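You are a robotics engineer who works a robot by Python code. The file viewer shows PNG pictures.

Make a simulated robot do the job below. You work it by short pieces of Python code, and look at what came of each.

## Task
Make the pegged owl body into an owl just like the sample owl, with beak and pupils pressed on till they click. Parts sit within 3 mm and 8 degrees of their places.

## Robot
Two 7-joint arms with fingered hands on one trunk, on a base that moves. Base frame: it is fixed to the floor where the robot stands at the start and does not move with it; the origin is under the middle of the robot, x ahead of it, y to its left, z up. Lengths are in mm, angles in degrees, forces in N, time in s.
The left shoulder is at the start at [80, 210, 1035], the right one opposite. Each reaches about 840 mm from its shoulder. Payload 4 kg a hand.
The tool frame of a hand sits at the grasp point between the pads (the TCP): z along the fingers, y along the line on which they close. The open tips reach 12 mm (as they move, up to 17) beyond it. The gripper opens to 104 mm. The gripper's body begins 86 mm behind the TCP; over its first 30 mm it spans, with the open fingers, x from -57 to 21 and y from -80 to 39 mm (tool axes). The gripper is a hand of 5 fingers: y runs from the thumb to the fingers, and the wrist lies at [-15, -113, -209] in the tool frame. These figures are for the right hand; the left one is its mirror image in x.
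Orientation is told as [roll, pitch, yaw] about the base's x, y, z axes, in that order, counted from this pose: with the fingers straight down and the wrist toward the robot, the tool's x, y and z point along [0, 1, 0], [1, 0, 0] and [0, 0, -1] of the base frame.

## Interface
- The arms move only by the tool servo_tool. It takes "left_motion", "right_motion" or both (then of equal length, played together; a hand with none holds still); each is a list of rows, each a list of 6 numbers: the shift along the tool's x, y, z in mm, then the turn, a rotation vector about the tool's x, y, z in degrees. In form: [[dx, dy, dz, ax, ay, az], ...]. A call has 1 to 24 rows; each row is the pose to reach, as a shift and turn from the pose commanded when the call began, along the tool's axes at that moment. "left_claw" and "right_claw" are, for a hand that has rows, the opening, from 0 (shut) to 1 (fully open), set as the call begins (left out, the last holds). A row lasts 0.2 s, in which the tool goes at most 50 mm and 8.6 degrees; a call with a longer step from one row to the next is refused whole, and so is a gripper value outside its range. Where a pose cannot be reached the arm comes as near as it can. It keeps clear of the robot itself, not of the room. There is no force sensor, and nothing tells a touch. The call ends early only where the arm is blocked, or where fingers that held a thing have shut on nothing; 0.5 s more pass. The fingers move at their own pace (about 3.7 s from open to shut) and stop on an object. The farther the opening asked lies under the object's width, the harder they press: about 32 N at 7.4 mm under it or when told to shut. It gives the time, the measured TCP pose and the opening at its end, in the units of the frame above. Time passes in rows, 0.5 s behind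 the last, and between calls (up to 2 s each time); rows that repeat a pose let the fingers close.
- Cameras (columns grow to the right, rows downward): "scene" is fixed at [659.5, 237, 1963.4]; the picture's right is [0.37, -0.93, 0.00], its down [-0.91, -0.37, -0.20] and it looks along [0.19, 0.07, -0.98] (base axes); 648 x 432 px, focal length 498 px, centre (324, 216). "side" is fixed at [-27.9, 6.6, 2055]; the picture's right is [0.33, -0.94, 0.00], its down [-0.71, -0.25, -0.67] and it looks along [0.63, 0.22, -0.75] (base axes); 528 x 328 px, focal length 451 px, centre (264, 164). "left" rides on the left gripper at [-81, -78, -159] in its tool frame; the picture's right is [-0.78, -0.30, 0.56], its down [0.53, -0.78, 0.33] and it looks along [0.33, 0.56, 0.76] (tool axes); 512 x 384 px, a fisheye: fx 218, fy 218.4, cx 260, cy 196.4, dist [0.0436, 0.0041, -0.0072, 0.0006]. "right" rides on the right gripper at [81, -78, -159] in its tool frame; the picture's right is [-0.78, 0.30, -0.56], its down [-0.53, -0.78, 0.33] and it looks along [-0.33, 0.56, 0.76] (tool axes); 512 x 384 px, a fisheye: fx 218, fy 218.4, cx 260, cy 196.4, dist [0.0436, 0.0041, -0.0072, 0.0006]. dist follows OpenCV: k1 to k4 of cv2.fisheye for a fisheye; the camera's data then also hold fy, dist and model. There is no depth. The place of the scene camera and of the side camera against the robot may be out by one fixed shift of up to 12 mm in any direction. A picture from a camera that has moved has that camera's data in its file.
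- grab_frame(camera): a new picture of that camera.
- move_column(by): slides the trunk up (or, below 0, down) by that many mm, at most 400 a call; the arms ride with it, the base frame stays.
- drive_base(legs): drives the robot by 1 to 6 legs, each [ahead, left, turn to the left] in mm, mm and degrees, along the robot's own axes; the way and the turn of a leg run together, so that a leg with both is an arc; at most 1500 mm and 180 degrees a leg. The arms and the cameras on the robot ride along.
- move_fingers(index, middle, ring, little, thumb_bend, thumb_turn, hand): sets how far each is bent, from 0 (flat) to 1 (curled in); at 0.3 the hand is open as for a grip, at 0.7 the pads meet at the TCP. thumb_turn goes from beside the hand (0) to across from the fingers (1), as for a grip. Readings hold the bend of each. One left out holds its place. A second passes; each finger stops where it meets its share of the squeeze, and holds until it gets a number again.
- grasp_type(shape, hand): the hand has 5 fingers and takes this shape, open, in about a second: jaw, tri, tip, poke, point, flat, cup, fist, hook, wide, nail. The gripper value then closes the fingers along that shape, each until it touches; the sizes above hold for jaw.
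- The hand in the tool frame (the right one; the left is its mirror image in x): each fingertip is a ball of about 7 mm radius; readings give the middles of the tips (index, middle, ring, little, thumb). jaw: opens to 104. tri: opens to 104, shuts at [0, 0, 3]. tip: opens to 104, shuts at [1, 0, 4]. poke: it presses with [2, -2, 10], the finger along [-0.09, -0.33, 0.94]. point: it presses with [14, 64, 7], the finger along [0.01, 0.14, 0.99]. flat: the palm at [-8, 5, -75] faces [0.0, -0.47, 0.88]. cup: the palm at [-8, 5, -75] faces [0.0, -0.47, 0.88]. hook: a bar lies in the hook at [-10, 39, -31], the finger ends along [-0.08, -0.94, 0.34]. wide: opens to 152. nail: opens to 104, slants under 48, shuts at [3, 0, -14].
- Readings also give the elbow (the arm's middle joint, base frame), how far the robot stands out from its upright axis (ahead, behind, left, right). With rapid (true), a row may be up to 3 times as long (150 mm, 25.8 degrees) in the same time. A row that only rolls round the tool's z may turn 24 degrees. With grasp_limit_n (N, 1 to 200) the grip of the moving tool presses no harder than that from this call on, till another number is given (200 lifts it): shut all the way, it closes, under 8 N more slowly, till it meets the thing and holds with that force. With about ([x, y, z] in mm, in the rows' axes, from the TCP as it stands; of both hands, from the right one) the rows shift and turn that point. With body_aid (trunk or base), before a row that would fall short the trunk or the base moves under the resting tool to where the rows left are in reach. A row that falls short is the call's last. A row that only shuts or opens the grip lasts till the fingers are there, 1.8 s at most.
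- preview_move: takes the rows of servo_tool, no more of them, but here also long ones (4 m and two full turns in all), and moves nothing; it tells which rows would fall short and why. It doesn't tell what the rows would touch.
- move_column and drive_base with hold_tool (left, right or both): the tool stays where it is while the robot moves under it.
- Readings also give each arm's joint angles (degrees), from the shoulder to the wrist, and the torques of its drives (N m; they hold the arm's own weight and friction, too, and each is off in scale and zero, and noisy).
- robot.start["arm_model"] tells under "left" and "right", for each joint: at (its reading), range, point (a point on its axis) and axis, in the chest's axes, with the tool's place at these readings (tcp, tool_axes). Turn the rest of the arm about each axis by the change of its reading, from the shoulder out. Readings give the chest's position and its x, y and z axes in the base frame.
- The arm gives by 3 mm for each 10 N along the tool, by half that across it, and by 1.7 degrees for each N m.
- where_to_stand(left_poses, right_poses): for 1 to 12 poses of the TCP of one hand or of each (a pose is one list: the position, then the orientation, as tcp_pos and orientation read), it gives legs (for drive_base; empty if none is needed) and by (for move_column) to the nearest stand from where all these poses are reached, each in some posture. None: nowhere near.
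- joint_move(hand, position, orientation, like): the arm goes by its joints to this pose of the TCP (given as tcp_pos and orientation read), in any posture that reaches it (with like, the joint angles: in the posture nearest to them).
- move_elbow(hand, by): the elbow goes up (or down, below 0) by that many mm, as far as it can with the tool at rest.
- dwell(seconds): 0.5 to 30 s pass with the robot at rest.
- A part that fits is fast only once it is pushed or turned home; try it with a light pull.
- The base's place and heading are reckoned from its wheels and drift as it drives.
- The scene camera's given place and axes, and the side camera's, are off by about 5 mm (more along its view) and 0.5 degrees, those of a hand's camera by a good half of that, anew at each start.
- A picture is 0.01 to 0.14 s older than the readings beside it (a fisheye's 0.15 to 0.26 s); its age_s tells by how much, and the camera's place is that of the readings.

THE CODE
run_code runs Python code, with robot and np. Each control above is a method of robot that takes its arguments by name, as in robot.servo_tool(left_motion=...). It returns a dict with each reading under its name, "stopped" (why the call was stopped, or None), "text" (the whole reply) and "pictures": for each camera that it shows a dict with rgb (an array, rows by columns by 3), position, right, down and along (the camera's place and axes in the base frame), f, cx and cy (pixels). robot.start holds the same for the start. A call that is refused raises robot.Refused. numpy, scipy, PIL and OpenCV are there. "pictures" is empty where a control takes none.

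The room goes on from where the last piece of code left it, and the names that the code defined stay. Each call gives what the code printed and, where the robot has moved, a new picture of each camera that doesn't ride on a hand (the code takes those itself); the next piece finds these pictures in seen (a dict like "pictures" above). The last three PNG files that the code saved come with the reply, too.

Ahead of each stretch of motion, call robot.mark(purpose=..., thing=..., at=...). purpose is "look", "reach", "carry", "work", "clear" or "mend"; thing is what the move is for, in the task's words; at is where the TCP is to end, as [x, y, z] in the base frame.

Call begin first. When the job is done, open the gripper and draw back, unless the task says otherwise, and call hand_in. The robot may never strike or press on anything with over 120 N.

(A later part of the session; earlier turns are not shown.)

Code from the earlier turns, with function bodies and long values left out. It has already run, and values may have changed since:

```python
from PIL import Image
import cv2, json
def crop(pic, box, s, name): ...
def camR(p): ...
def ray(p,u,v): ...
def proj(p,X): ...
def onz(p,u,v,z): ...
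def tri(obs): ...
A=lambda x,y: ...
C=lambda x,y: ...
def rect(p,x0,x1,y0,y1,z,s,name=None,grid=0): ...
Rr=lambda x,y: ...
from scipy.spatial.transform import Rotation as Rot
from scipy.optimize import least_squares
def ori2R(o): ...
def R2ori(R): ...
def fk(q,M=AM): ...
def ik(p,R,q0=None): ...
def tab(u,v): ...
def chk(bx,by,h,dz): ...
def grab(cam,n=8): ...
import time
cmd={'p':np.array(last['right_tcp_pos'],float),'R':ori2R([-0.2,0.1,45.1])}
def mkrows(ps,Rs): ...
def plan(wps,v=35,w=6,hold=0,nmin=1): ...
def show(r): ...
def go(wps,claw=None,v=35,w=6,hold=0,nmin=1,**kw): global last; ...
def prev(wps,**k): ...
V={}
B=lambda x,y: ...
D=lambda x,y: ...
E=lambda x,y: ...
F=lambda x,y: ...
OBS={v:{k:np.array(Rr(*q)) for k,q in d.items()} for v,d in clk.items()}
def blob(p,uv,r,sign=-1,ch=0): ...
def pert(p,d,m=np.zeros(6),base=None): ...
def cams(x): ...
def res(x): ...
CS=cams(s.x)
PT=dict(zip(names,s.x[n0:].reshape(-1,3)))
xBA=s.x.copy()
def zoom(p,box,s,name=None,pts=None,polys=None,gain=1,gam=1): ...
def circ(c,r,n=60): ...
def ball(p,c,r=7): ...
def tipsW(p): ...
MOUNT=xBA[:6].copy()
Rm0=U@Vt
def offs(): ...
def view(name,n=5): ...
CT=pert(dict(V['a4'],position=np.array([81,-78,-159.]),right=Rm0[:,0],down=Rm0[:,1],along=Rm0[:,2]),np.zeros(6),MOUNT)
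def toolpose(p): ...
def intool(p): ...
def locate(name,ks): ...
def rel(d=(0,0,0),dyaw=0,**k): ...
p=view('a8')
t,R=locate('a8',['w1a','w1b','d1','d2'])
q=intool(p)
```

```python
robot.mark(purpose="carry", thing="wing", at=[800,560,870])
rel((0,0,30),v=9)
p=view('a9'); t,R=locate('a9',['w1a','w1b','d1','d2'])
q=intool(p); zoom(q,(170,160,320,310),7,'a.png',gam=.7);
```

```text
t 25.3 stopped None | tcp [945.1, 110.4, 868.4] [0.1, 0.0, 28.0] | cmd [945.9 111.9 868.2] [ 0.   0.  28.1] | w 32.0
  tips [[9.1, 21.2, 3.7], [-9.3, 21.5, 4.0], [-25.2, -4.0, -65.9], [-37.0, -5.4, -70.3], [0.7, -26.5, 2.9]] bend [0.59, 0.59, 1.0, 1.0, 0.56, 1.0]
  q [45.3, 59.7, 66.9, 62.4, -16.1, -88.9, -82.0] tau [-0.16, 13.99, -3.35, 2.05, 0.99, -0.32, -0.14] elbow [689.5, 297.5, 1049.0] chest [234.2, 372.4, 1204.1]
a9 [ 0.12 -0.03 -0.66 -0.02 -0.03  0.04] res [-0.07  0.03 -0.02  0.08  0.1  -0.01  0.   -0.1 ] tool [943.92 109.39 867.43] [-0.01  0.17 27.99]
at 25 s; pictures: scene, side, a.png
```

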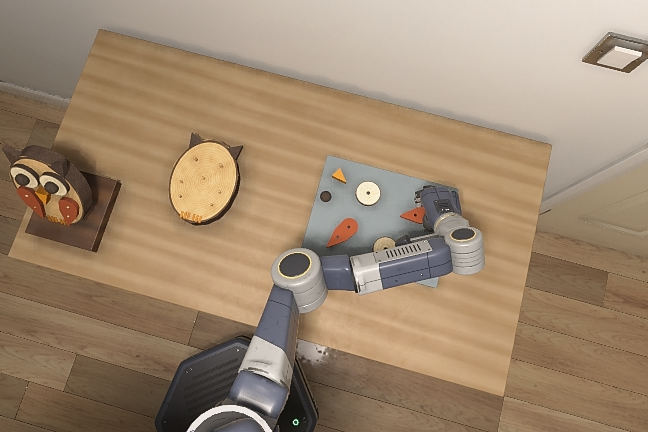

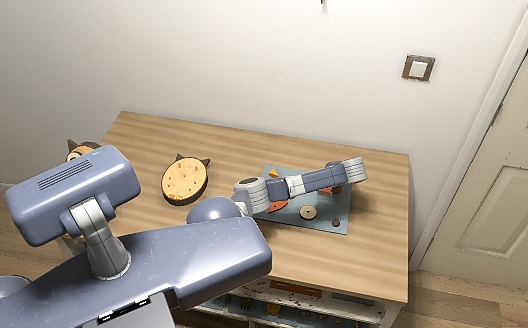

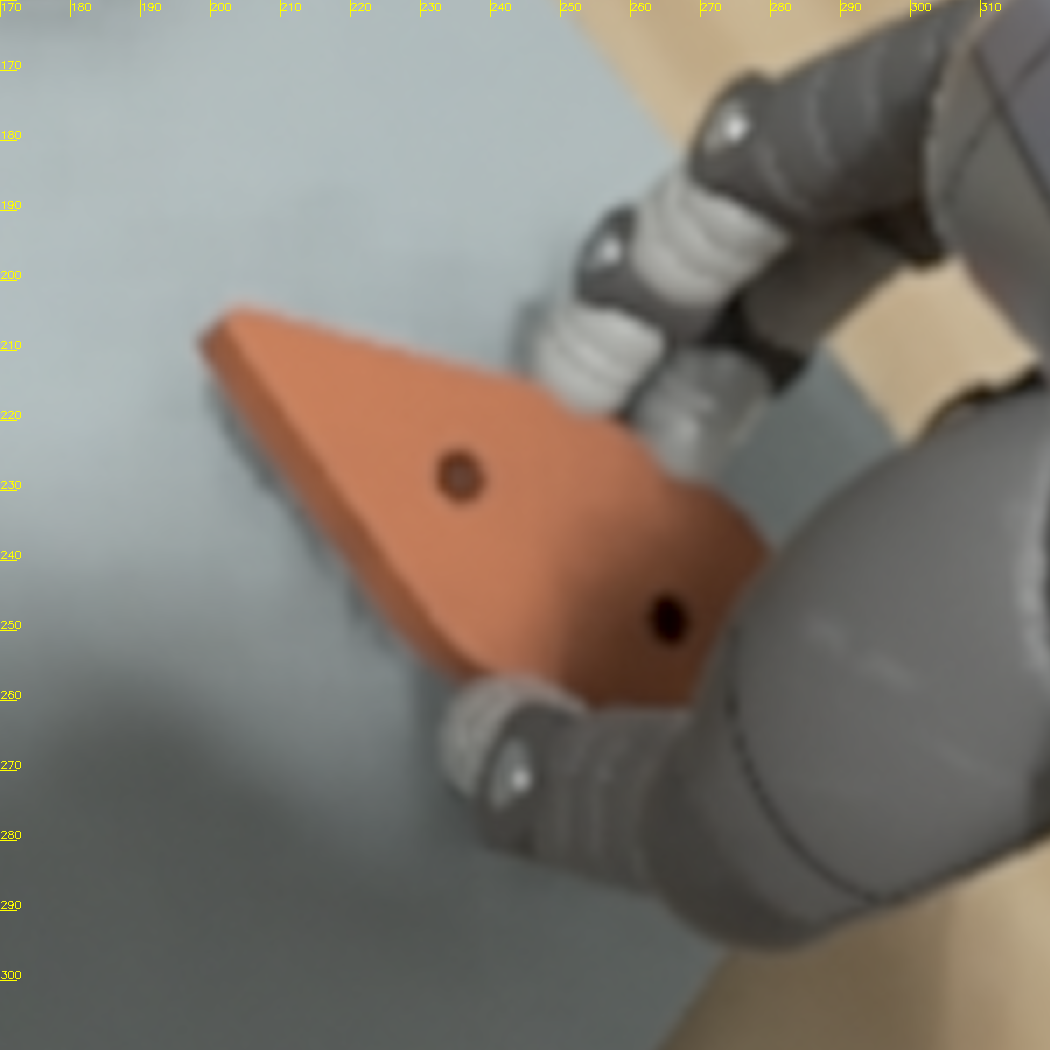

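```python
from scipy.ndimage import map_coordinates, gaussian_filter1d
def lum(p): 
    return np.asarray(p['rgb'],float)@[.3,.59,.11]
def edges(p,img,P,N,rng=3,sign=-1):
    """P: 3D points, N: 3D outward normals in the contour's plane; T tangent = z x N. returns uv, n2d, strength"""
    uv=proj(p,P); T=np.cross([0,0,1],N); t2=proj(p,P+T*.2)-uv; t2/=np.linalg.norm(t2,axis=1)[:,None]
    n2=np.c_[t2[:,1],-t2[:,0]]; n2*=np.sign(((proj(p,P+N*.2)-uv)*n2).sum(1))[:,None]
    s=np.arange(-rng-1,rng+1.01,.1)
    S=uv[:,None,:]+s[None,:,None]*n2[:,None,:]
    prof=map_coordinates(img,[S[...,1],S[...,0]],order=3,mode='nearest')
    g=gaussian_filter1d(prof,5,axis=1,order=1)*10
    g=np.abs(g) if sign==0 else g*sign
    g[:,:10]=-1e9; g[:,-10:]=-1e9
    i=g.argmax(1); st=g[np.arange(len(i)),i]; st[(i<=10)|(i>=len(s)-11)]=0
    st[(uv[:,0]<4)|(uv[:,1]<4)|(uv[:,0]>img.shape[1]-5)|(uv[:,1]>img.shape[0]-5)]=0
    if 'dist' in p: st[np.hypot(uv[:,0]-260,uv[:,1]-196)>248]=0
    return uv+s[i][:,None]*n2,n2,st
def Rz(a): return Rot.from_euler('z',a,degrees=True).as_matrix()
def ell(b,n=120):
    t=np.arange(n)*2*np.pi/n; P=np.c_[b[4]*np.cos(t),b[5]*np.sin(t),0*t]; N=np.c_[np.cos(t)/b[4],np.sin(t)/b[5],0*t]; N/=np.linalg.norm(N,axis=1)[:,None]
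    return P@Rz(b[3]).T+b[:3],N@Rz(b[3]).T
ims=[rect(CS[v],720,960,510,710,862,3.2,None,20) for v in ('a1','a2','sc')]
Image.fromarray(np.hstack(ims)).save('a.png')
zoom(CS['a2'],(30,0,195,100),9,'b.png');
```

```text
at 25 s; pictures: a.png, b.png
```

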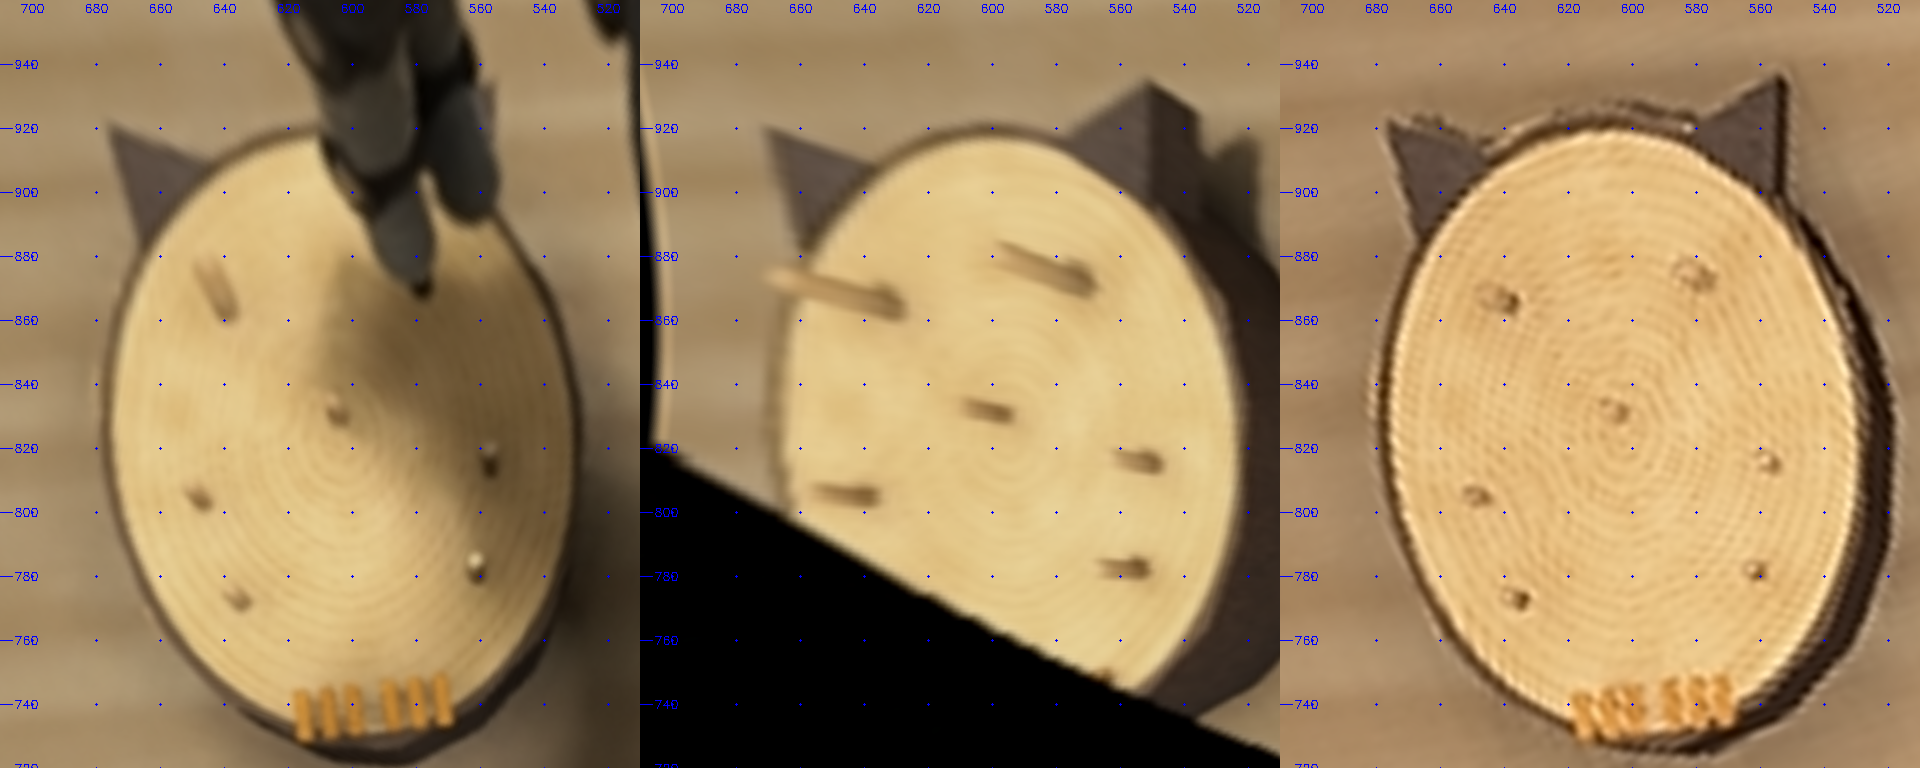

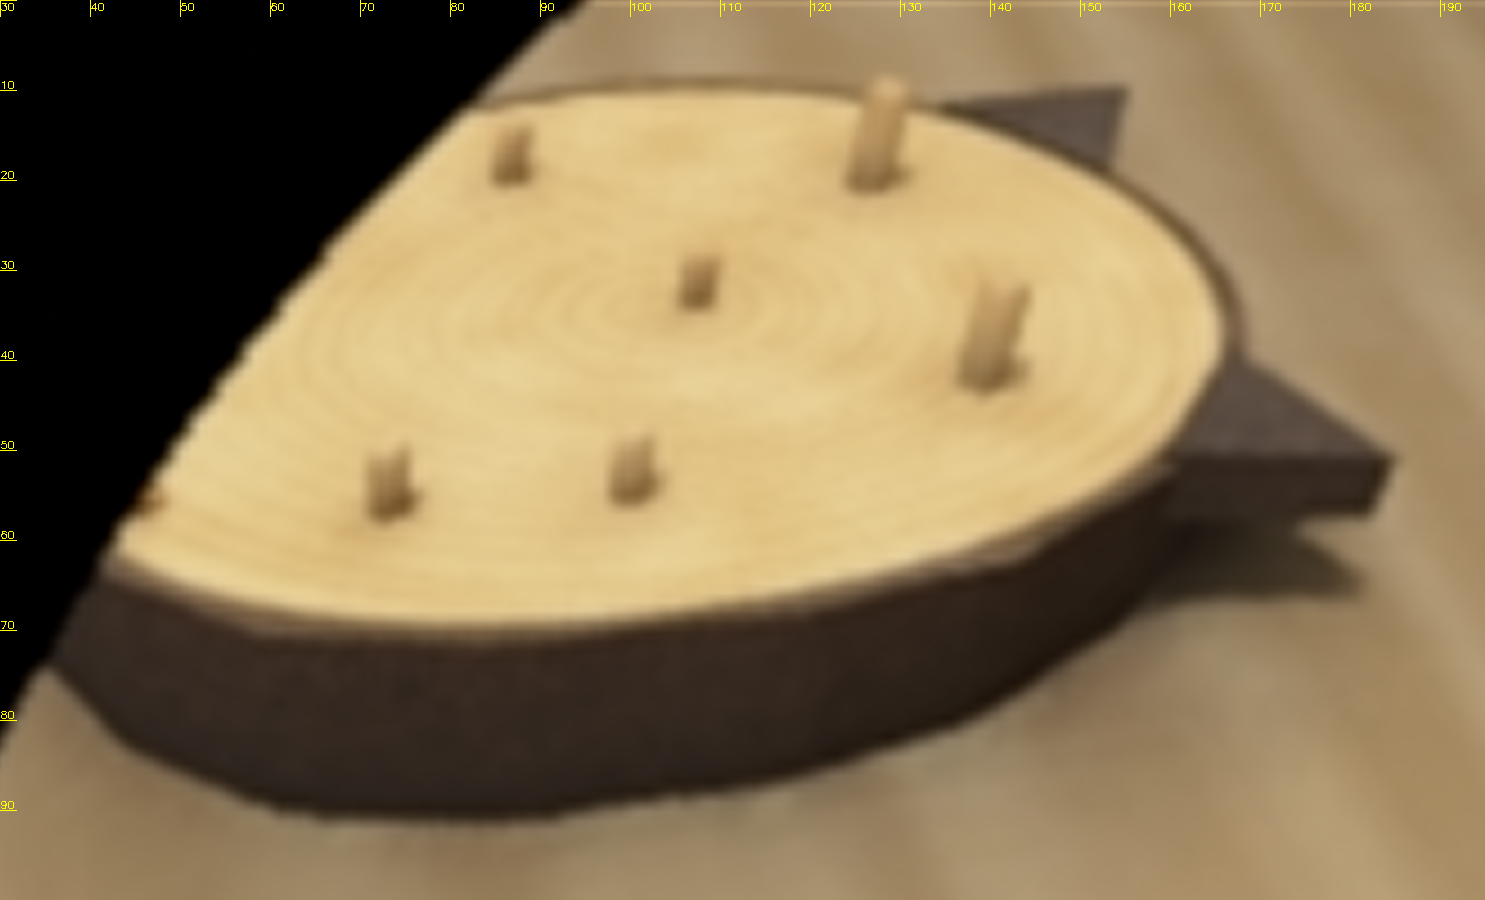

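```python
robot.mark(purpose="carry", thing="wing", at=[802,560,866])
wp=[[900,260,900,0,0,48],[822,498,897,0,0,83]]
prev(wp)
go(wp,v=35,w=5,hold=1)
p=view('b1',6); crop(p,(0,0,512,384),2.5,'a.png')
q=intool(p); zoom(q,(170,160,320,310),7,'b.png',gam=.7);
```

```text
every row is in reach
right fingertips at the last pose, as now bent (base frame): [[814.0, 518.0, 894.0], [832.0, 516.0, 894.0], [845.0, 489.0, 964.0], [857.0, 487.0, 969.0], [817.0, 469.0, 895.0]]
t 29.1 stopped None | tcp [820.8, 496.4, 899.7] [0.2, -0.3, 82.9] | cmd [822. 498. 897.] [ 0.  0. 83.] | w 31.3
  tips [[9.1, 21.2, 3.7], [-8.0, 21.1, 4.4], [-25.2, -4.0, -65.9], [-37.0, -5.4, -70.3], [0.7, -26.5, 2.9]] bend [0.59, 0.59, 1.0, 1.0, 0.56, 1.0]
  q [-8.9, 50.1, 63.9, 86.7, -6.9, -109.3, -86.0] tau [0.13, 11.37, -3.21, 2.23, 0.99, -0.35, -0.22] elbow [549.9, 472.9, 1006.2] chest [233.3, 373.3, 1204.8]
at 29 s; pictures: scene, side, a.png, b.png
```

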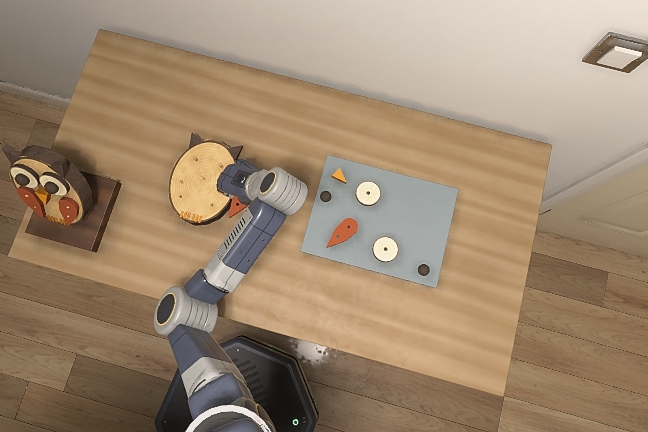

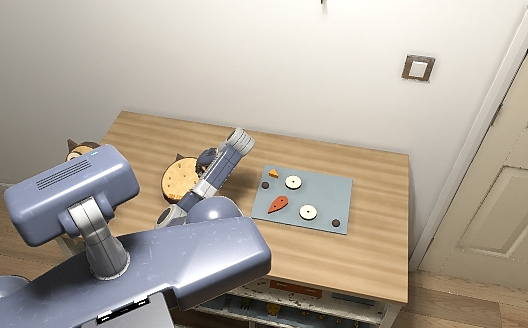

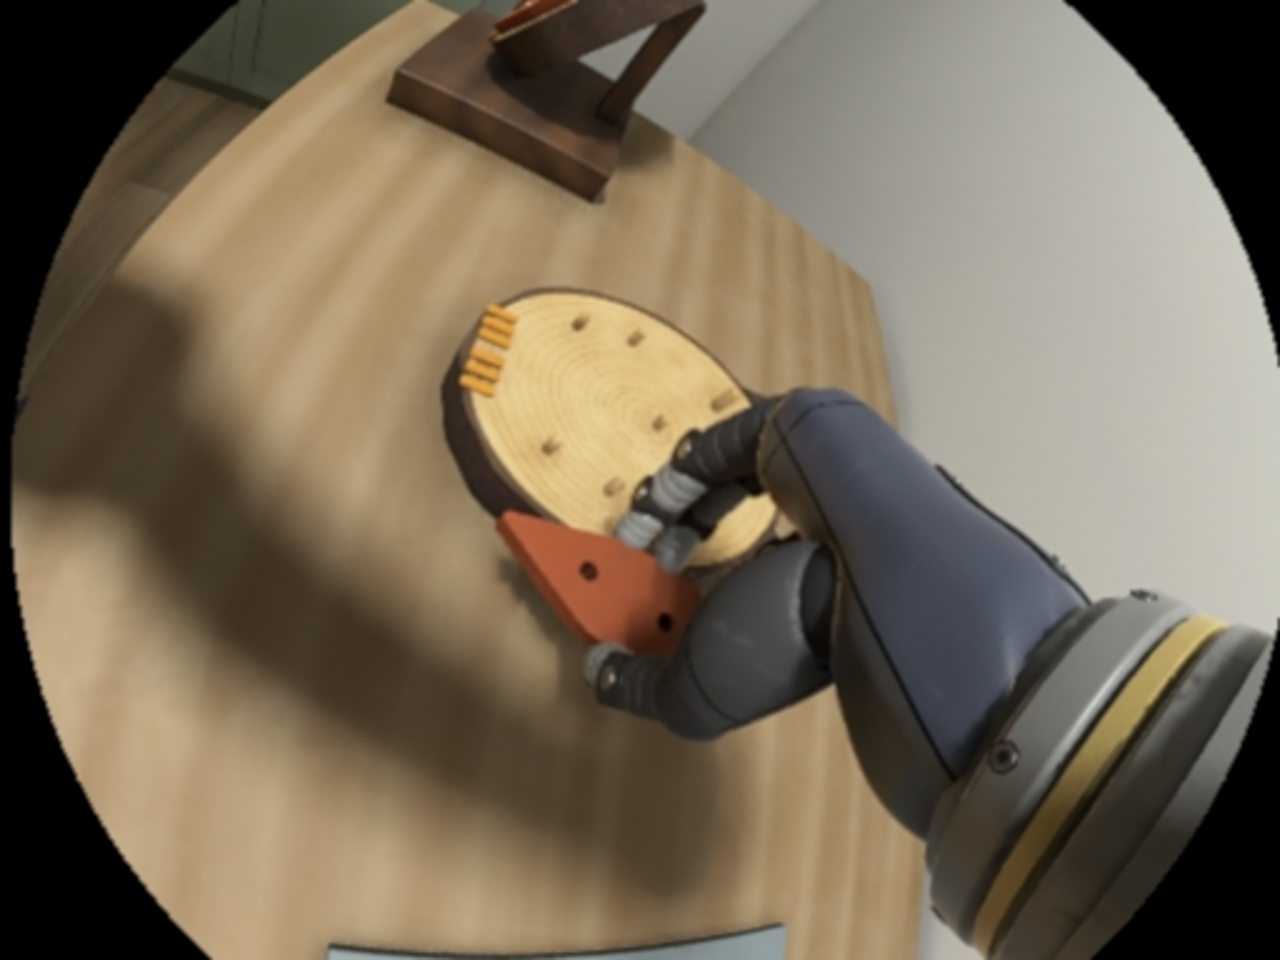

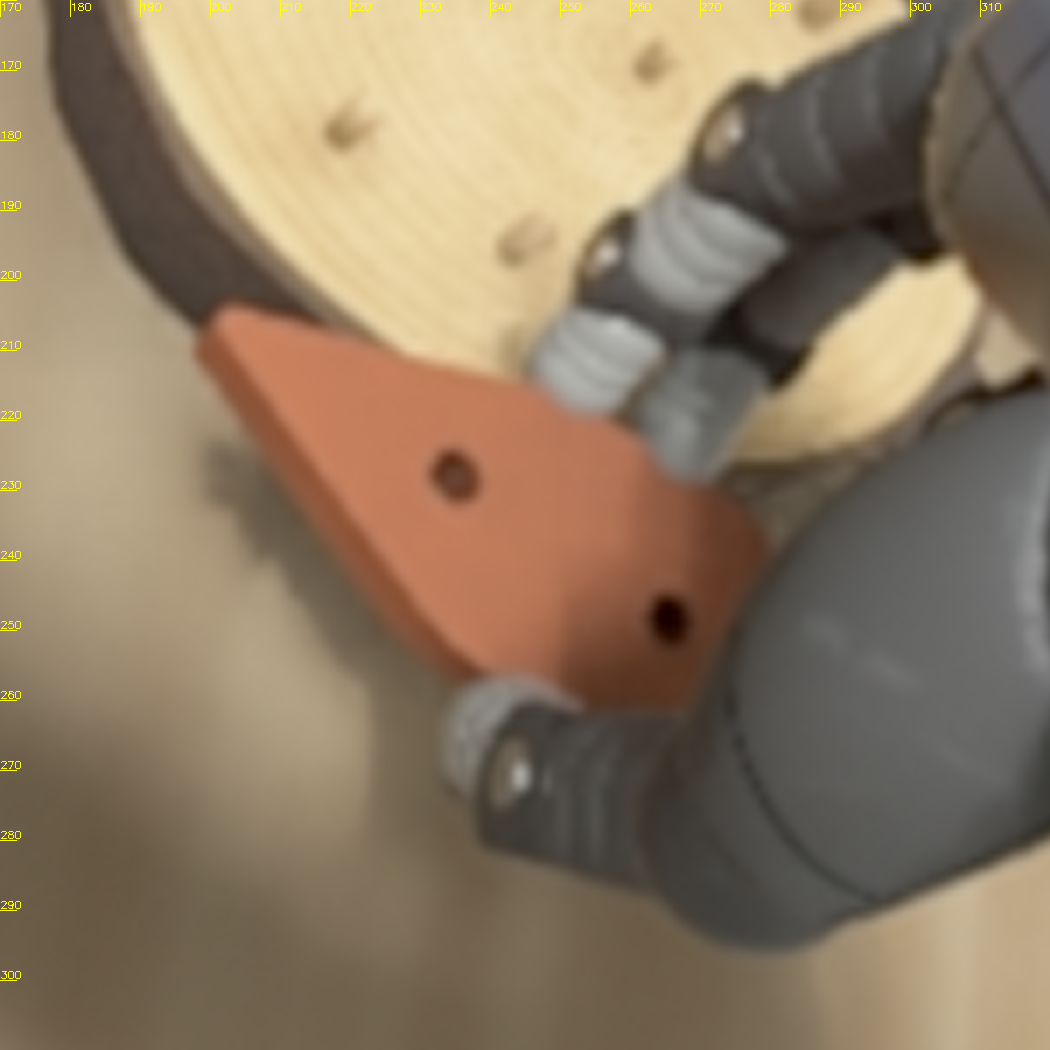

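```python
from matplotlib.path import Path as MPath
```

```text
Traceback (most recent call last):
  File "code23", line 2, in <module>
    from matplotlib.path import Path as MPath
ModuleNotFoundError: No module named 'matplotlib'
at 29 s; pictures: none, as the robot has not moved
```

```python
HAND=np.array([(240,215),(246,195),(258,172),(278,158),(315,150),(350,150),(512,240),(512,384),(365,384),(330,310),(280,306),(220,315),(222,270),(232,252),(270,255),(275,235),(258,232)],np.float32)
def inpoly(poly,uv,m=0): return np.array([cv2.pointPolygonTest(np.asarray(poly,np.float32),(float(u),float(v)),True)>-m for u,v in uv])
MASK={'b1':[np.array([(192,208),(203,199),(250,210),(285,235),(270,265),(230,262)])]}
BODY=np.array([826,603,858.5,6.5,93,72.5])
def body_edges(v,p,b,rng=3):
    P,N=ell(b); uv,n2,st=edges(p,lum(p),P,N,rng,-1)
    t=np.arange(len(P))*360/len(P)
    ok=(st>8)&(np.abs(t-180)>24)
    if v[0] not in 's': ok&=~inpoly(HAND,uv,3)
    for m in MASK.get(v,[]): ok&=~inpoly(m,uv,3)
    return np.where(ok)[0],uv[ok],n2[ok]
for v in ('a4','a6','a9'):
    OBS[v]={k:blob(V[v],proj(CS[v],PT[k])[0],7.5 if k[0]=='d' else 6) for k in ['w1a','w1b','d1','d2']+(['w2a'] if v!='a9' else [])}
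OBS['a1'].pop('k1',0); OBS['r1'].pop('s1',0); OBS['l0'].pop('w2b',0); OBS['a3'].pop('w2b',0)
OBS['b1']={k:np.array(Rr(*q)) for k,q in dict(s1=(397,68),s2=(608,177),m4=(328,947),m1=(784,926)).items()}
def BA(bviews,it=2,rng=4):
    global CS,PT,BODY,MOUNT,CT
    names=sorted({k for d in OBS.values() for k in d}); views=list(dict.fromkeys(list(OBS)+bviews)); n0=15+6*len(views)
    def cams(x):
        return {v:pert(V[v],x[15+6*i:21+6*i],x[6:12] if v[0]=='l' else np.zeros(6) if v[0]=='s' else x[0:6],x[12:15] if v in('r0','l0','sc','sd') else None) for i,v in enumerate(views)}
    x=np.r_[MOUNT,xBA[6:15],np.zeros(n0-15),BODY,np.array([PT[k] for k in names]).ravel()]
    for j in range(it):
        ED={v:body_edges(v,CS[v],BODY,rng if j==0 else 1.5) for v in bviews}
        def res(x):
            cs=cams(x); X=x[n0+6:].reshape(-1,3); o=[x[0:6]/[3,3,3,.3,.3,.3],x[6:12]/[3,3,3,.3,.3,.3],x[12:15]/[50,50,5]]; P,_=ell(x[n0:n0+6])
            for i,v in enumerate(views):
                o.append(x[15+6*i:21+6*i]/([9,9,12,.5,.5,.5] if v[0]=='s' else [.8,.8,.8,.08,.08,.08]))
                if v in OBS:
                    ks=list(OBS[v]); sg=np.array([.2 if k[0] in 'wdp' else .6 for k in ks])[:,None]
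                    o.append(((proj(cs[v],X[[names.index(k) for k in ks]])-np.array([OBS[v][k] for k in ks]))/sg).ravel())
                if v in ED:
                    ii,uv,n2=ED[v]; o.append(((proj(cs[v],P[ii])-uv)*n2).sum(1)/(.8 if v[0]=='s' else .4))
            return np.concatenate(o)
        s=least_squares(res,x,loss='soft_l1',max_nfev=25); x=s.x
        CS.update(cams(x)); BODY=x[n0:n0+6].copy(); PT.update(zip(names,x[n0+6:].reshape(-1,3)))
    MOUNT=x[:6].copy()
    CT=pert(dict(V['a4'],position=np.array([81,-78,-159.]),right=Rm0[:,0],down=Rm0[:,1],along=Rm0[:,2]),np.zeros(6),MOUNT)
    cov=np.sqrt(np.diag(np.linalg.inv(s.jac.T@s.jac)))
    print('cost',s.cost,len(s.fun),'mount',MOUNT,cov[:6],'body',BODY,cov[n0:n0+6])
    for i,v in enumerate(views):
        e=''
        if v in ED:
            ii,uv,n2=ED[v]; rr=((proj(CS[v],ell(BODY)[0][ii])-uv)*n2).sum(1); e=(len(ii),rr.mean().round(2),rr.std().round(2))
        print(v,x[15+6*i:21+6*i],e)
t0=time.time(); BA(['a1','a2','b1','r0','sc','sd']); print(time.time()-t0)
for k in ['w1a','w1b','w2a','d1','d2','m1','m4']: print(k,PT[k])
def rectB(p,a0,a1,b0,b1,h,s,grid=10,gam=1,c=None,yaw=None):
    c=BODY[:3] if c is None else c; R=Rz(BODY[3] if yaw is None else yaw)
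    q=dict(p); q['position']=R.T@(p['position']-c); q['right'],q['down'],q['along']=(R.T@camR(p)).T
    q['rgb']=255*(np.asarray(p['rgb'])/255)**gam
    return rect(q,a0,a1,b0,b1,h,s,None,grid)
ims=[rectB(CS[v],-65,65,-65,65,0,6) for v in ('a1','a2','b1','sc')]
Image.fromarray(np.vstack([np.hstack(ims[:2]),np.hstack(ims[2:])])).save('a.png')
```

```text
cost 72.36206720728636 814 mount [ 1.27 -1.5   4.92 -0.31  0.12 -0.06] [1.86 1.48 2.63 0.09 0.12 0.1 ] body [828.85 604.07 853.23   7.06  94.9   73.12] [1.49 1.37 3.15 0.32 0.27 0.2 ]
a3 [ 0.35  0.14 -1.06 -0.01  0.02 -0.04] 
a2 [-0.2  -0.05 -0.4  -0.03  0.02 -0.02] (78, np.float64(0.04), np.float64(0.18))
a1 [ 0.5   0.38 -0.96 -0.03  0.03  0.  ] (73, np.float64(-0.02), np.float64(0.12))
r1 [ 0.05 -0.19  0.69 -0.01 -0.05  0.  ] 
r0 [-0.25 -0.26  2.56  0.11 -0.01 -0.02] (63, np.float64(-0.06), np.float64(0.13))
l0 [ 0.28  0.3   0.21  0.04 -0.03  0.03] 
l1 [ 0.05 -0.46 -0.13 -0.06  0.   -0.03] 
sc [-4.39 -5.62 -5.39  0.09  0.14  0.17] (103, np.float64(0.03), np.float64(0.16))
sd [0.33 0.57 0.94 0.16 0.02 0.04] (103, np.float64(-0.04), np.float64(0.19))
a4 [-0.29 -0.65  1.   -0.   -0.    0.03] 
a6 [-0.94  0.39  0.72  0.01 -0.   -0.  ] 
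a9 [ 0.54 -0.   -1.37 -0.01 -0.01  0.01] 
b1 [-0.22  0.34 -0.21  0.05 -0.02  0.04] (45, np.float64(0.03), np.float64(0.1))
6.612395763397217
w1a [857.53 255.34 838.87]
w1b [826.95 270.06 838.59]
w2a [952.59  98.23 838.65]
d1 [948.88 242.82 838.99]
d2 [841.86 159.32 838.64]
m1 [1001.57  365.81  827.36]
m4 [766.05 336.34 825.32]
at 29 s; pictures: a.png
```

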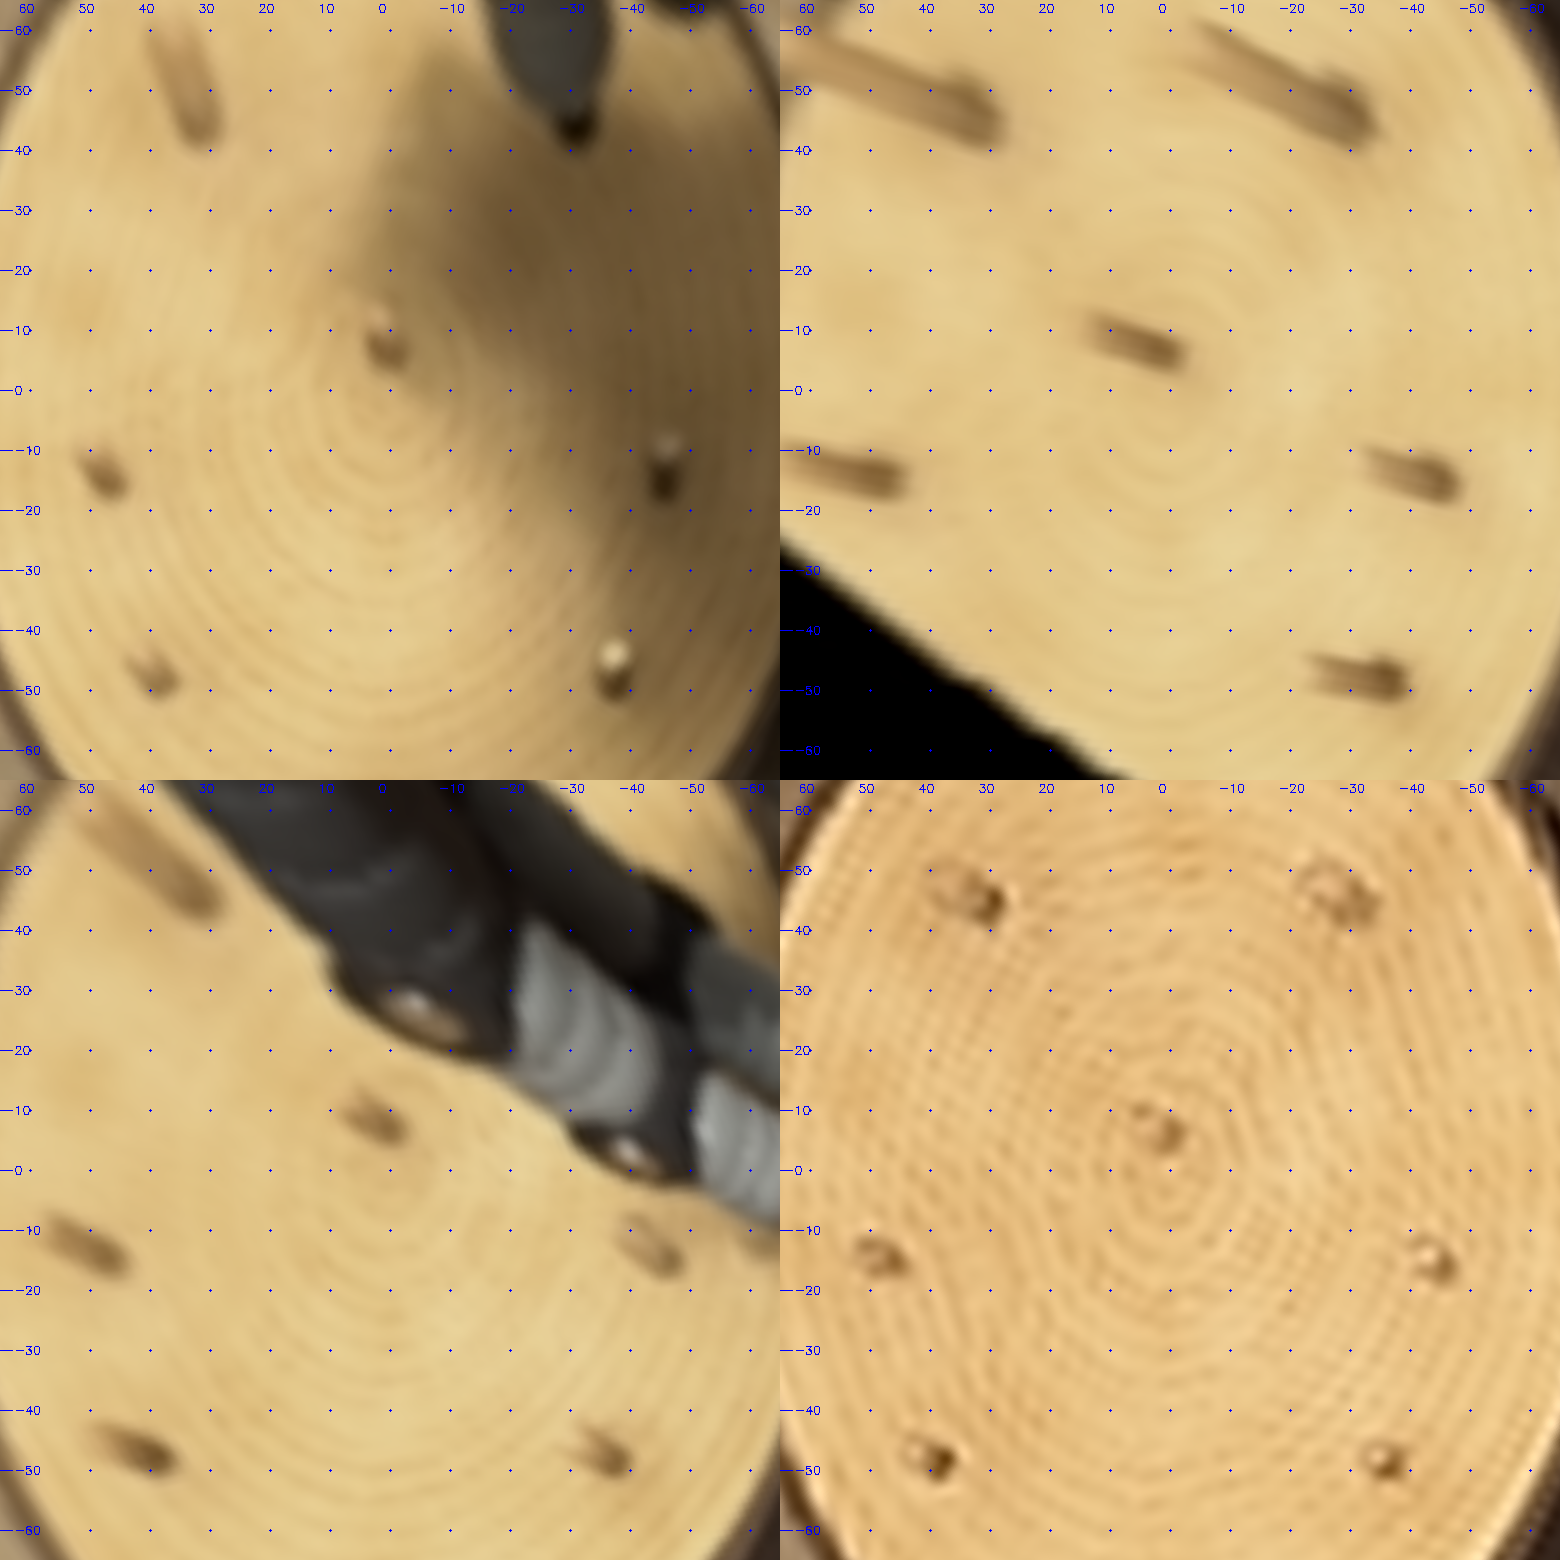

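```python
PEG={'eL':(44.1,31.5),'eR':(43.9,-31.0),'k':(6.2,0.25),'La':(-15.2,46.45),'Lb':(-48.2,38.2),'Ra':(-15.45,-45.8),'Rb':(-48.4,-37.4)}
def peg(k,h=0): return BODY[:3]+Rz(BODY[3])@np.array([*PEG[k],h])
def pegpolys():
    o=[]
    for k in PEG:
        r_,h=(3,16) if k[0]=='e' else (2.5,8)
        o+= [circ(peg(k),r_),circ(peg(k,h),r_),circ(peg(k),.1)]
    return o
zoom(CS['b1'],(205,115,305,205),11,'a.png',polys=pegpolys())
ZT=838.7
ims=[]
for v,w in (('a4','w1'),('a4','w2'),('a3','w2')):
    a=onz(CS[v],*OBS[v][w+'a'],ZT); yaw=-25.7 if w=='w1' else -61.9
    ims.append(rectB(CS[v],-75,30,-28,28,0,9,c=a,yaw=yaw,gam=.7))
Image.fromarray(np.hstack(ims)).save('b.png')
```

```text
at 29 s; pictures: a.png, b.png
```

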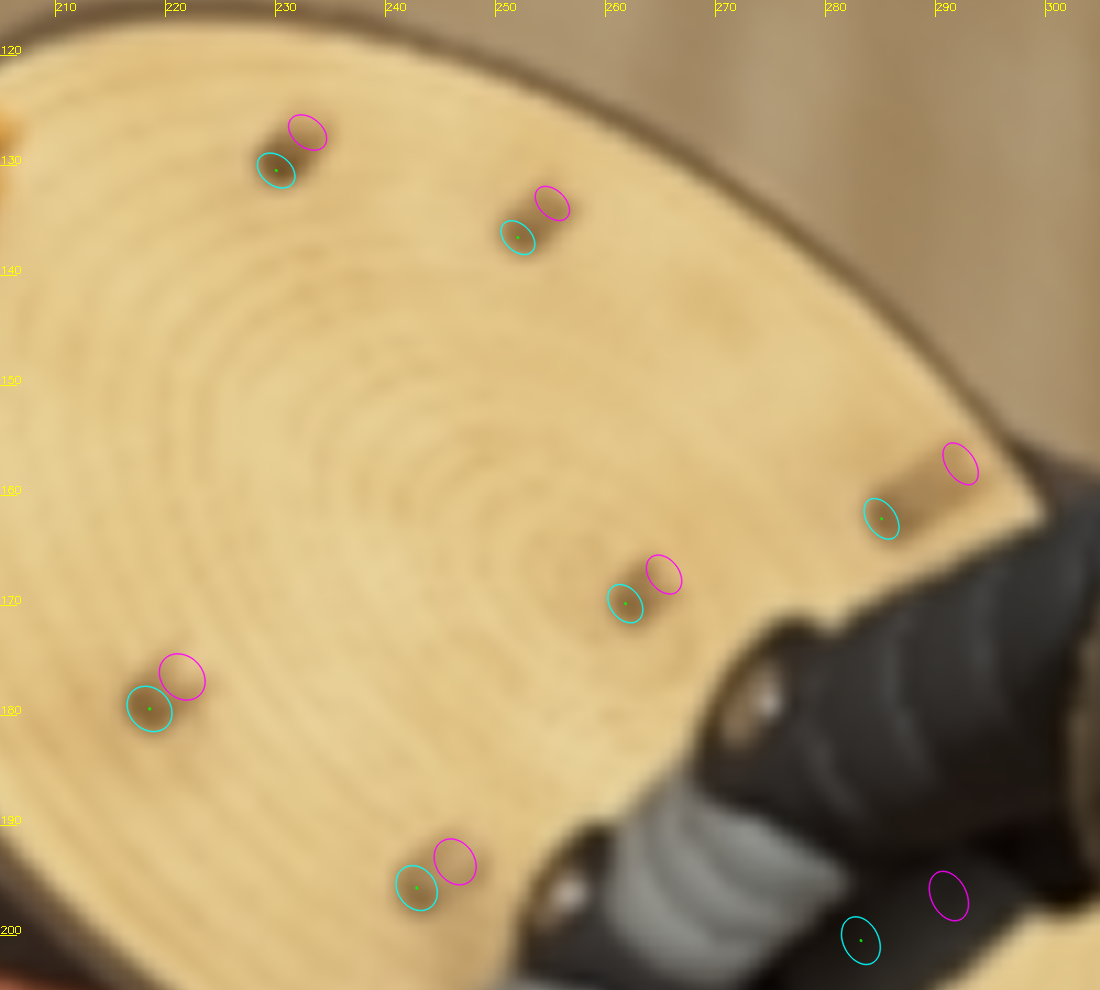

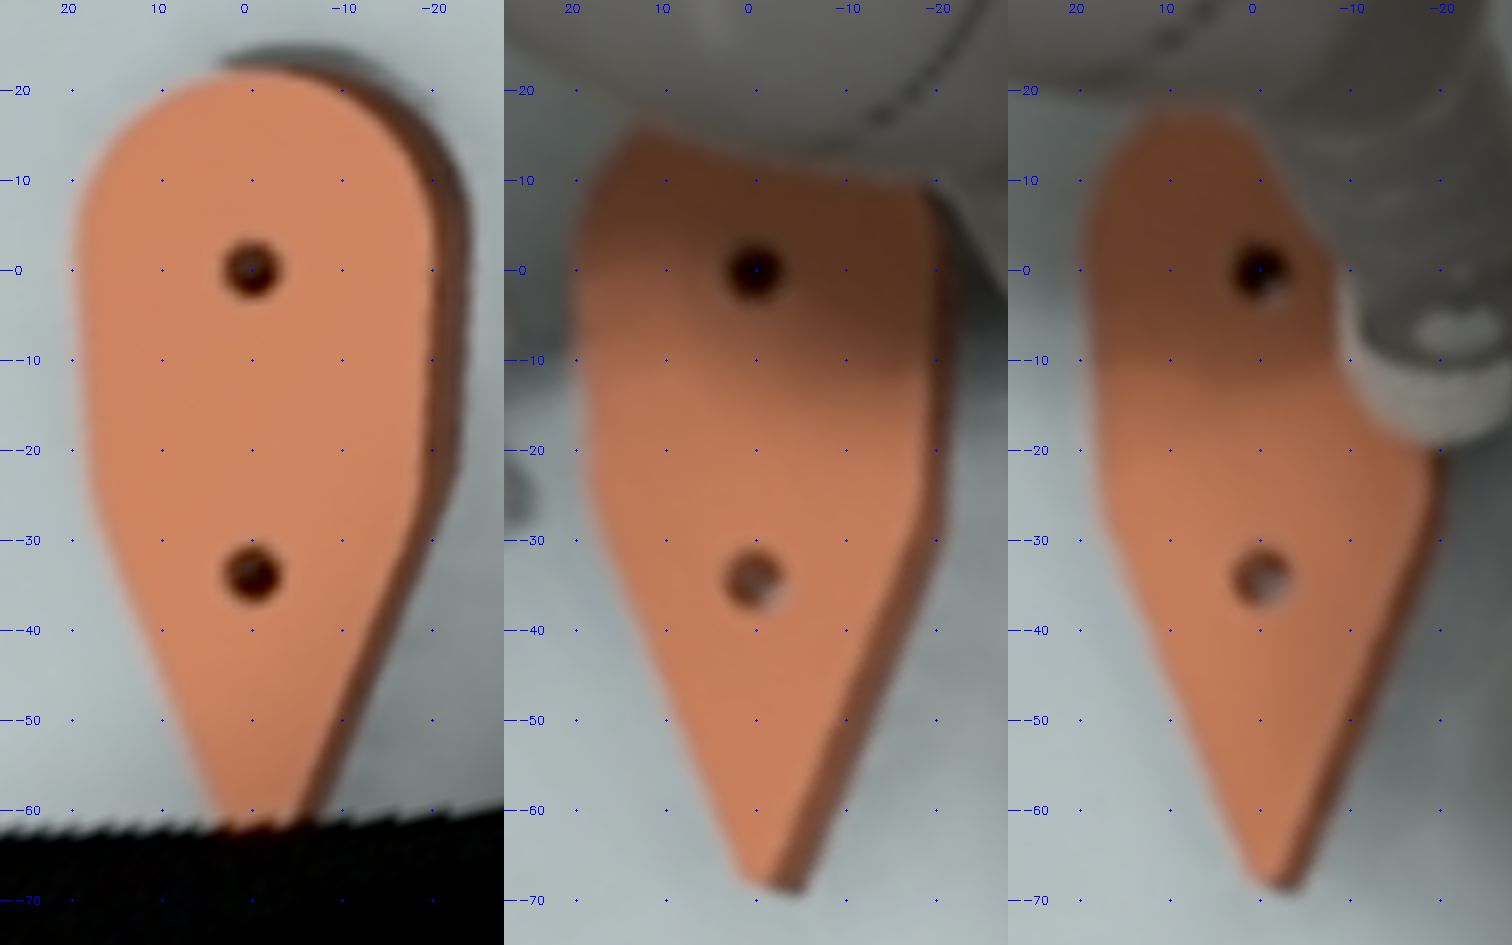

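```python
def edges2(p,img,P,T,N,rng=2,sign=0):
    uv=proj(p,P); t2=proj(p,P+T*.2)-uv; t2/=np.linalg.norm(t2,axis=1)[:,None]
    n2=np.c_[t2[:,1],-t2[:,0]]; n2*=np.sign(((proj(p,P+N*.2)-uv)*n2).sum(1))[:,None]
    s=np.arange(-rng-1,rng+1.01,.1); S=uv[:,None,:]+s[None,:,None]*n2[:,None,:]
    img=img if img.ndim==3 else img[...,None]
    gs=np.array([gaussian_filter1d(map_coordinates(img[...,c],[S[...,1],S[...,0]],order=3,mode='nearest'),3,axis=1,order=1)*10 for c in range(img.shape[2])])
    g=np.linalg.norm(gs,axis=0) if sign==0 else gs[0]*sign
    g[:,:10]=-1e9; g[:,-10:]=-1e9
    i=g.argmax(1); st=g[np.arange(len(i)),i]; st[(i<=10)|(i>=len(s)-11)]=0
    return uv+s[i][:,None]*n2,n2,st
def seg(a,b,n,z=0):
    a=np.array([*a,z],float); b=np.array([*b,z],float); T=(b-a)/np.linalg.norm(b-a); N=np.cross(T,[0,0,1])
    return a+np.linspace(0,1,n)[:,None]*(b-a),np.tile(T,(n,1)),np.tile(N,(n,1))
def arc(c,r,a0,a1,n,z=0):
    t=np.radians(np.linspace(a0,a1,n,endpoint=False)); N=np.c_[np.cos(t),np.sin(t),0*t]
    return np.array([*c,z])+r*N,np.cross([0,0,1],N),N
lerp=lambda a,b,t: np.array(a)*(1-t)+np.array(b)*t
SL,TL,SR,TR=(-26,18.3),(-68,1.7),(-26,-18.3),(-68,-1.7)
# (geometry, channel, sign, group)
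WING=[(arc((0,0),3.3,0,360,20),'r',1,0),(arc((-34,0),3.3,0,360,20),'r',1,1),
      (seg(lerp(SL,TL,.15),lerp(SL,TL,.93),20),'rgb',0,None),(seg(lerp(SR,TR,.93),lerp(SR,TR,.1),20),'r',-1,None),(seg((-68,.7),(-68,-.7),3),'r',-1,None)]
def chan(p,c):
    im=np.asarray(p['rgb'],float)
    return {'r':im[...,0],'g':im[...,1],'b':im[...,2],'rgb':im,'l':im@[.3,.59,.11],'rb':im[...,0]-im[...,2]}[c]
def fitobj(p,model,t0,R0_,sig,mask=None,rngs=(3,1.5,1.2),minst=5,verbose=True):
    x=np.zeros(6+3)
    def pose(x): return t0+x[:3],R0_@Rot.from_rotvec(x[3:6],degrees=True).as_matrix()
    for rng in rngs:
        t,R=pose(x); ED=[]
        for (P,T,N),c,sg,g in model:
            uv,n2,st=edges2(p,chan(p,c),P@R.T+t,T@R.T,N@R.T,rng,sg); ok=st>minst
            for m in (mask or []): ok&=~inpoly(m,uv,1.5)
            if ok.any(): ED.append((P[ok],uv[ok],n2[ok],g))
        def f(x):
            t,R=pose(x); return np.concatenate([x[:6]/sig,x[6:]/.4]+[(((proj(p,P@R.T+t)-uv)*n2).sum(1)+(0 if g is None else x[6+g]))/.3 for P,uv,n2,g in ED])
        s=least_squares(f,x,loss='soft_l1'); x=s.x
    t,R=pose(x)
    if verbose: print('t',t,'rot',x[3:6],'bias',x[6:],'n',len(s.fun)-9,'mad',np.median(np.abs(s.fun[9:])*.3).round(2),'sd',np.sqrt(np.diag(np.linalg.inv(s.jac.T@s.jac)))[:6])
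    return t,R
RW=np.array([[-1,0,0],[0,1,0],[0,0,-1.]]).T
for v in ('a4','a6'):
    t,R=toolpose(CS[v]); print(v,(PT['w2a']-t)@R)
for v,uv,z,yw in [('a4',(264.4,244.2),7.5,0),('a6',(266.5,245),4,0),('a7',(267.4,245),2.5,0),('a8',(265.9,249.1),2.3,-3),('a9',(265.6,249),2.3,-3),('b1',(265.6,249),2.3,-3)]:
    q=intool(V[v]); print(v,end=' '); fitobj(q,WING,onz(q,*uv,z),RW@Rz(yw),np.array([5,5,3,4,4,5]))
    print('   ',end=''); tw,Rw=fitobj(q,WING,onz(q,*uv,z),RW@Rz(yw),np.array([5,5,.05,.1,.1,5]))
```

```text
a4 [-14.27   2.9    6.77]
a6 [-14.61   1.71   3.19]
a4 t [-15.95   4.85  10.38] rot [ 4.85 -3.13 -0.96] bias [-0.34 -0.19  0.  ] n 83 mad 0.1 sd [0.38 0.36 0.71 1.46 1.14 0.48]
   t [-14.33   3.44   7.5 ] rot [ 0.01 -0.01  0.37] bias [-0.29 -0.19  0.  ] n 81 mad 0.11 sd [0.07 0.1  0.05 0.1  0.1  0.14]
a6 t [-16.2    3.34   6.36] rot [ 4.22 -3.02 -1.08] bias [-0.27 -0.18  0.  ] n 83 mad 0.1 sd [0.36 0.33 0.65 1.32 1.08 0.47]
   t [-14.78   2.19   4.  ] rot [ 0.01 -0.01  0.27] bias [-0.21 -0.2   0.  ] n 82 mad 0.11 sd [0.07 0.09 0.05 0.1  0.1  0.14]
a7 t [-15.94   2.86   4.26] rot [ 3.26 -2.26 -0.81] bias [-0.26 -0.14  0.  ] n 82 mad 0.09 sd [0.34 0.3  0.59 1.16 0.98 0.45]
   t [-14.88   1.98   2.5 ] rot [ 0.02 -0.01  0.2 ] bias [-0.22 -0.16  0.  ] n 82 mad 0.11 sd [0.07 0.09 0.05 0.1  0.1  0.14]
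a8 t [-15.66  -1.63   4.21] rot [ 4.15 -2.38 -1.21] bias [-0.27 -0.15  0.  ] n 83 mad 0.09 sd [0.34 0.29 0.6  1.28 1.02 0.45]
   t [-14.48  -2.56   2.3 ] rot [ 0.03 -0.01 -0.2 ] bias [-0.27 -0.13  0.  ] n 82 mad 0.1 sd [0.07 0.09 0.05 0.1  0.1  0.13]
a9 t [-15.55  -1.54   4.64] rot [ 3.24 -0.91 -1.56] bias [-0.28 -0.04  0.  ] n 82 mad 0.09 sd [0.34 0.3  0.6  1.16 0.92 0.44]
   t [-14.4   -2.63   2.32] rot [-0.    0.03 -1.13] bias [-0.28 -0.05  0.  ] n 81 mad 0.11 sd [0.07 0.1  0.05 0.1  0.11 0.15]
b1 t [-13.66  -3.06   1.29] rot [-0.25 -0.7  -0.82] bias [-0.32 -0.14  0.  ] n 82 mad 0.1 sd [0.3  0.26 0.54 0.95 0.87 0.45]
   t [-13.96  -2.64   2.28] rot [ 0.02 -0.04 -0.52] bias [-0.3  -0.13  0.  ] n 82 mad 0.11 sd [0.07 0.1  0.06 0.1  0.11 0.14]
at 29 s; pictures: none, as the robot has not moved
```

```python
def meanpose(name):
    p=V[name]; t1,R1=toolpose(pert(p,np.zeros(6),MOUNT)); t2,R2=p['tcp'],ori2R(p['ori'])
    return (t1+t2)/2,Rot.from_matrix([R1,R2]).mean().as_matrix()
def camat(p,t,R):
    q=dict(p); q['position']=t+R@CT['position']; q['right'],q['down'],q['along']=(R@camR(CT)).T; return q
def locB(name,mask=None,skip=None,fix=False):
    if mask is not None: MASK[name]=mask
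    t0,R0_=meanpose(name); p0=camat(V[name],t0,R0_); d=np.zeros(6); P,_=ell(BODY)
    for rng in (4,2,1.5):
        ii,uv,n2=body_edges(name,pert(p0,d),BODY,rng)
        if skip:
            a=ii*3.; ok=np.ones(len(ii),bool)
            for lo,hi in skip: ok&=~((a>=lo)&(a<=hi))
            ii,uv,n2=ii[ok],uv[ok],n2[ok]
        s=least_squares(lambda d:np.r_[d/[1,1,1,.06,.06,.06],((proj(pert(p0,d),P[ii])-uv)*n2).sum(1)/.25],d,loss='soft_l1'); d=s.x
    CS[name]=pert(p0,d); t,R=toolpose(CS[name])
    print(name,'d',d,'n',len(ii),'mad',np.median(np.abs(s.fun[6:]*.25)).round(2),'sd',np.sqrt(np.diag(np.linalg.inv(s.jac.T@s.jac)))[:3],'tool',t,R2ori(R)); return t,R
WM=MASK['b1']
t,R=locB('b1')
def wing_target(side,tw,Rw,h):
    a,b=peg(side+'a',h),peg(side+'b',h); ang=np.degrees(np.arctan2(*(a-b)[[1,0]]))
    Rt=Rz(ang)@Rw.T; mid=tw+Rw@[-17,0,0]
    return (a+b)/2-Rt@mid,Rt
tw=np.array([-13.6,-3.1,1.3]); Rw=RW@Rz(-3.8)
tt,Rt=wing_target('R',tw,Rw,17.5); print(tt,R2ori(Rt))
o=t-cmd['p']; oo=R2ori(R)-R2ori(cmd['R']); print(o,oo)
go([[*(tt-o+[4,-14,9]),*(R2ori(Rt)-oo)],[*(tt-o),*(R2ori(Rt)-oo)]],v=14,hold=1)
p=view('b2',6); t,R=locB('b2',WM)
q=intool(p); fitobj(q,WING,tw,Rw,np.array([5,5,.05,.1,.1,5]))
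zoom(CS['b2'],(165,140,330,305),7,'a.png',polys=pegpolys()+[ell(BODY)[0]],gam=.8);
```

```text
b1 d [ 0.22 -0.16 -0.29 -0.   -0.01  0.  ] n 45 mad 0.1 sd [0.31 0.34 0.5 ] tool [821.63 495.6  899.34] [ 0.21 -0.21 82.88]
[805.75 560.63 872.03] [ 0.    0.   86.56]
[-0.37 -2.4   2.34] [ 0.21 -0.21 -0.12]
t 30.8 stopped None | tcp [805.7, 561.6, 872.7] [-0.2, 0.1, 86.6] | cmd [806.12 563.03 869.69] [-0.21  0.21 86.68] | w 31.4
  tips [[7.9, 20.0, 4.0], [-8.1, 20.4, 3.4], [-25.2, -4.0, -65.9], [-37.0, -5.4, -70.3], [1.0, -26.7, 2.3]] bend [0.6, 0.6, 1.0, 1.0, 0.56, 1.0]
  q [-16.7, 49.0, 64.4, 81.4, -6.5, -100.7, -83.0] tau [-0.65, 8.98, -2.54, 1.43, 0.71, -0.2, -0.23] elbow [525.4, 480.2, 1002.2] chest [233.5, 371.9, 1204.5]
b2 d [ 1.02 -1.79  0.77  0.01 -0.02 -0.  ] n 32 mad 0.09 sd [0.26 0.31 0.53] tool [806.96 559.01 874.  ] [-0.23  0.13 86.63]
t [-15.3   -2.19   1.29] rot [ 0.   -0.06  0.78] bias [-0.32 -0.1   0.  ] n 81 mad 0.11 sd [0.08 0.1  0.05 0.1  0.12 0.14]
at 31 s; pictures: scene, side, a.png
```

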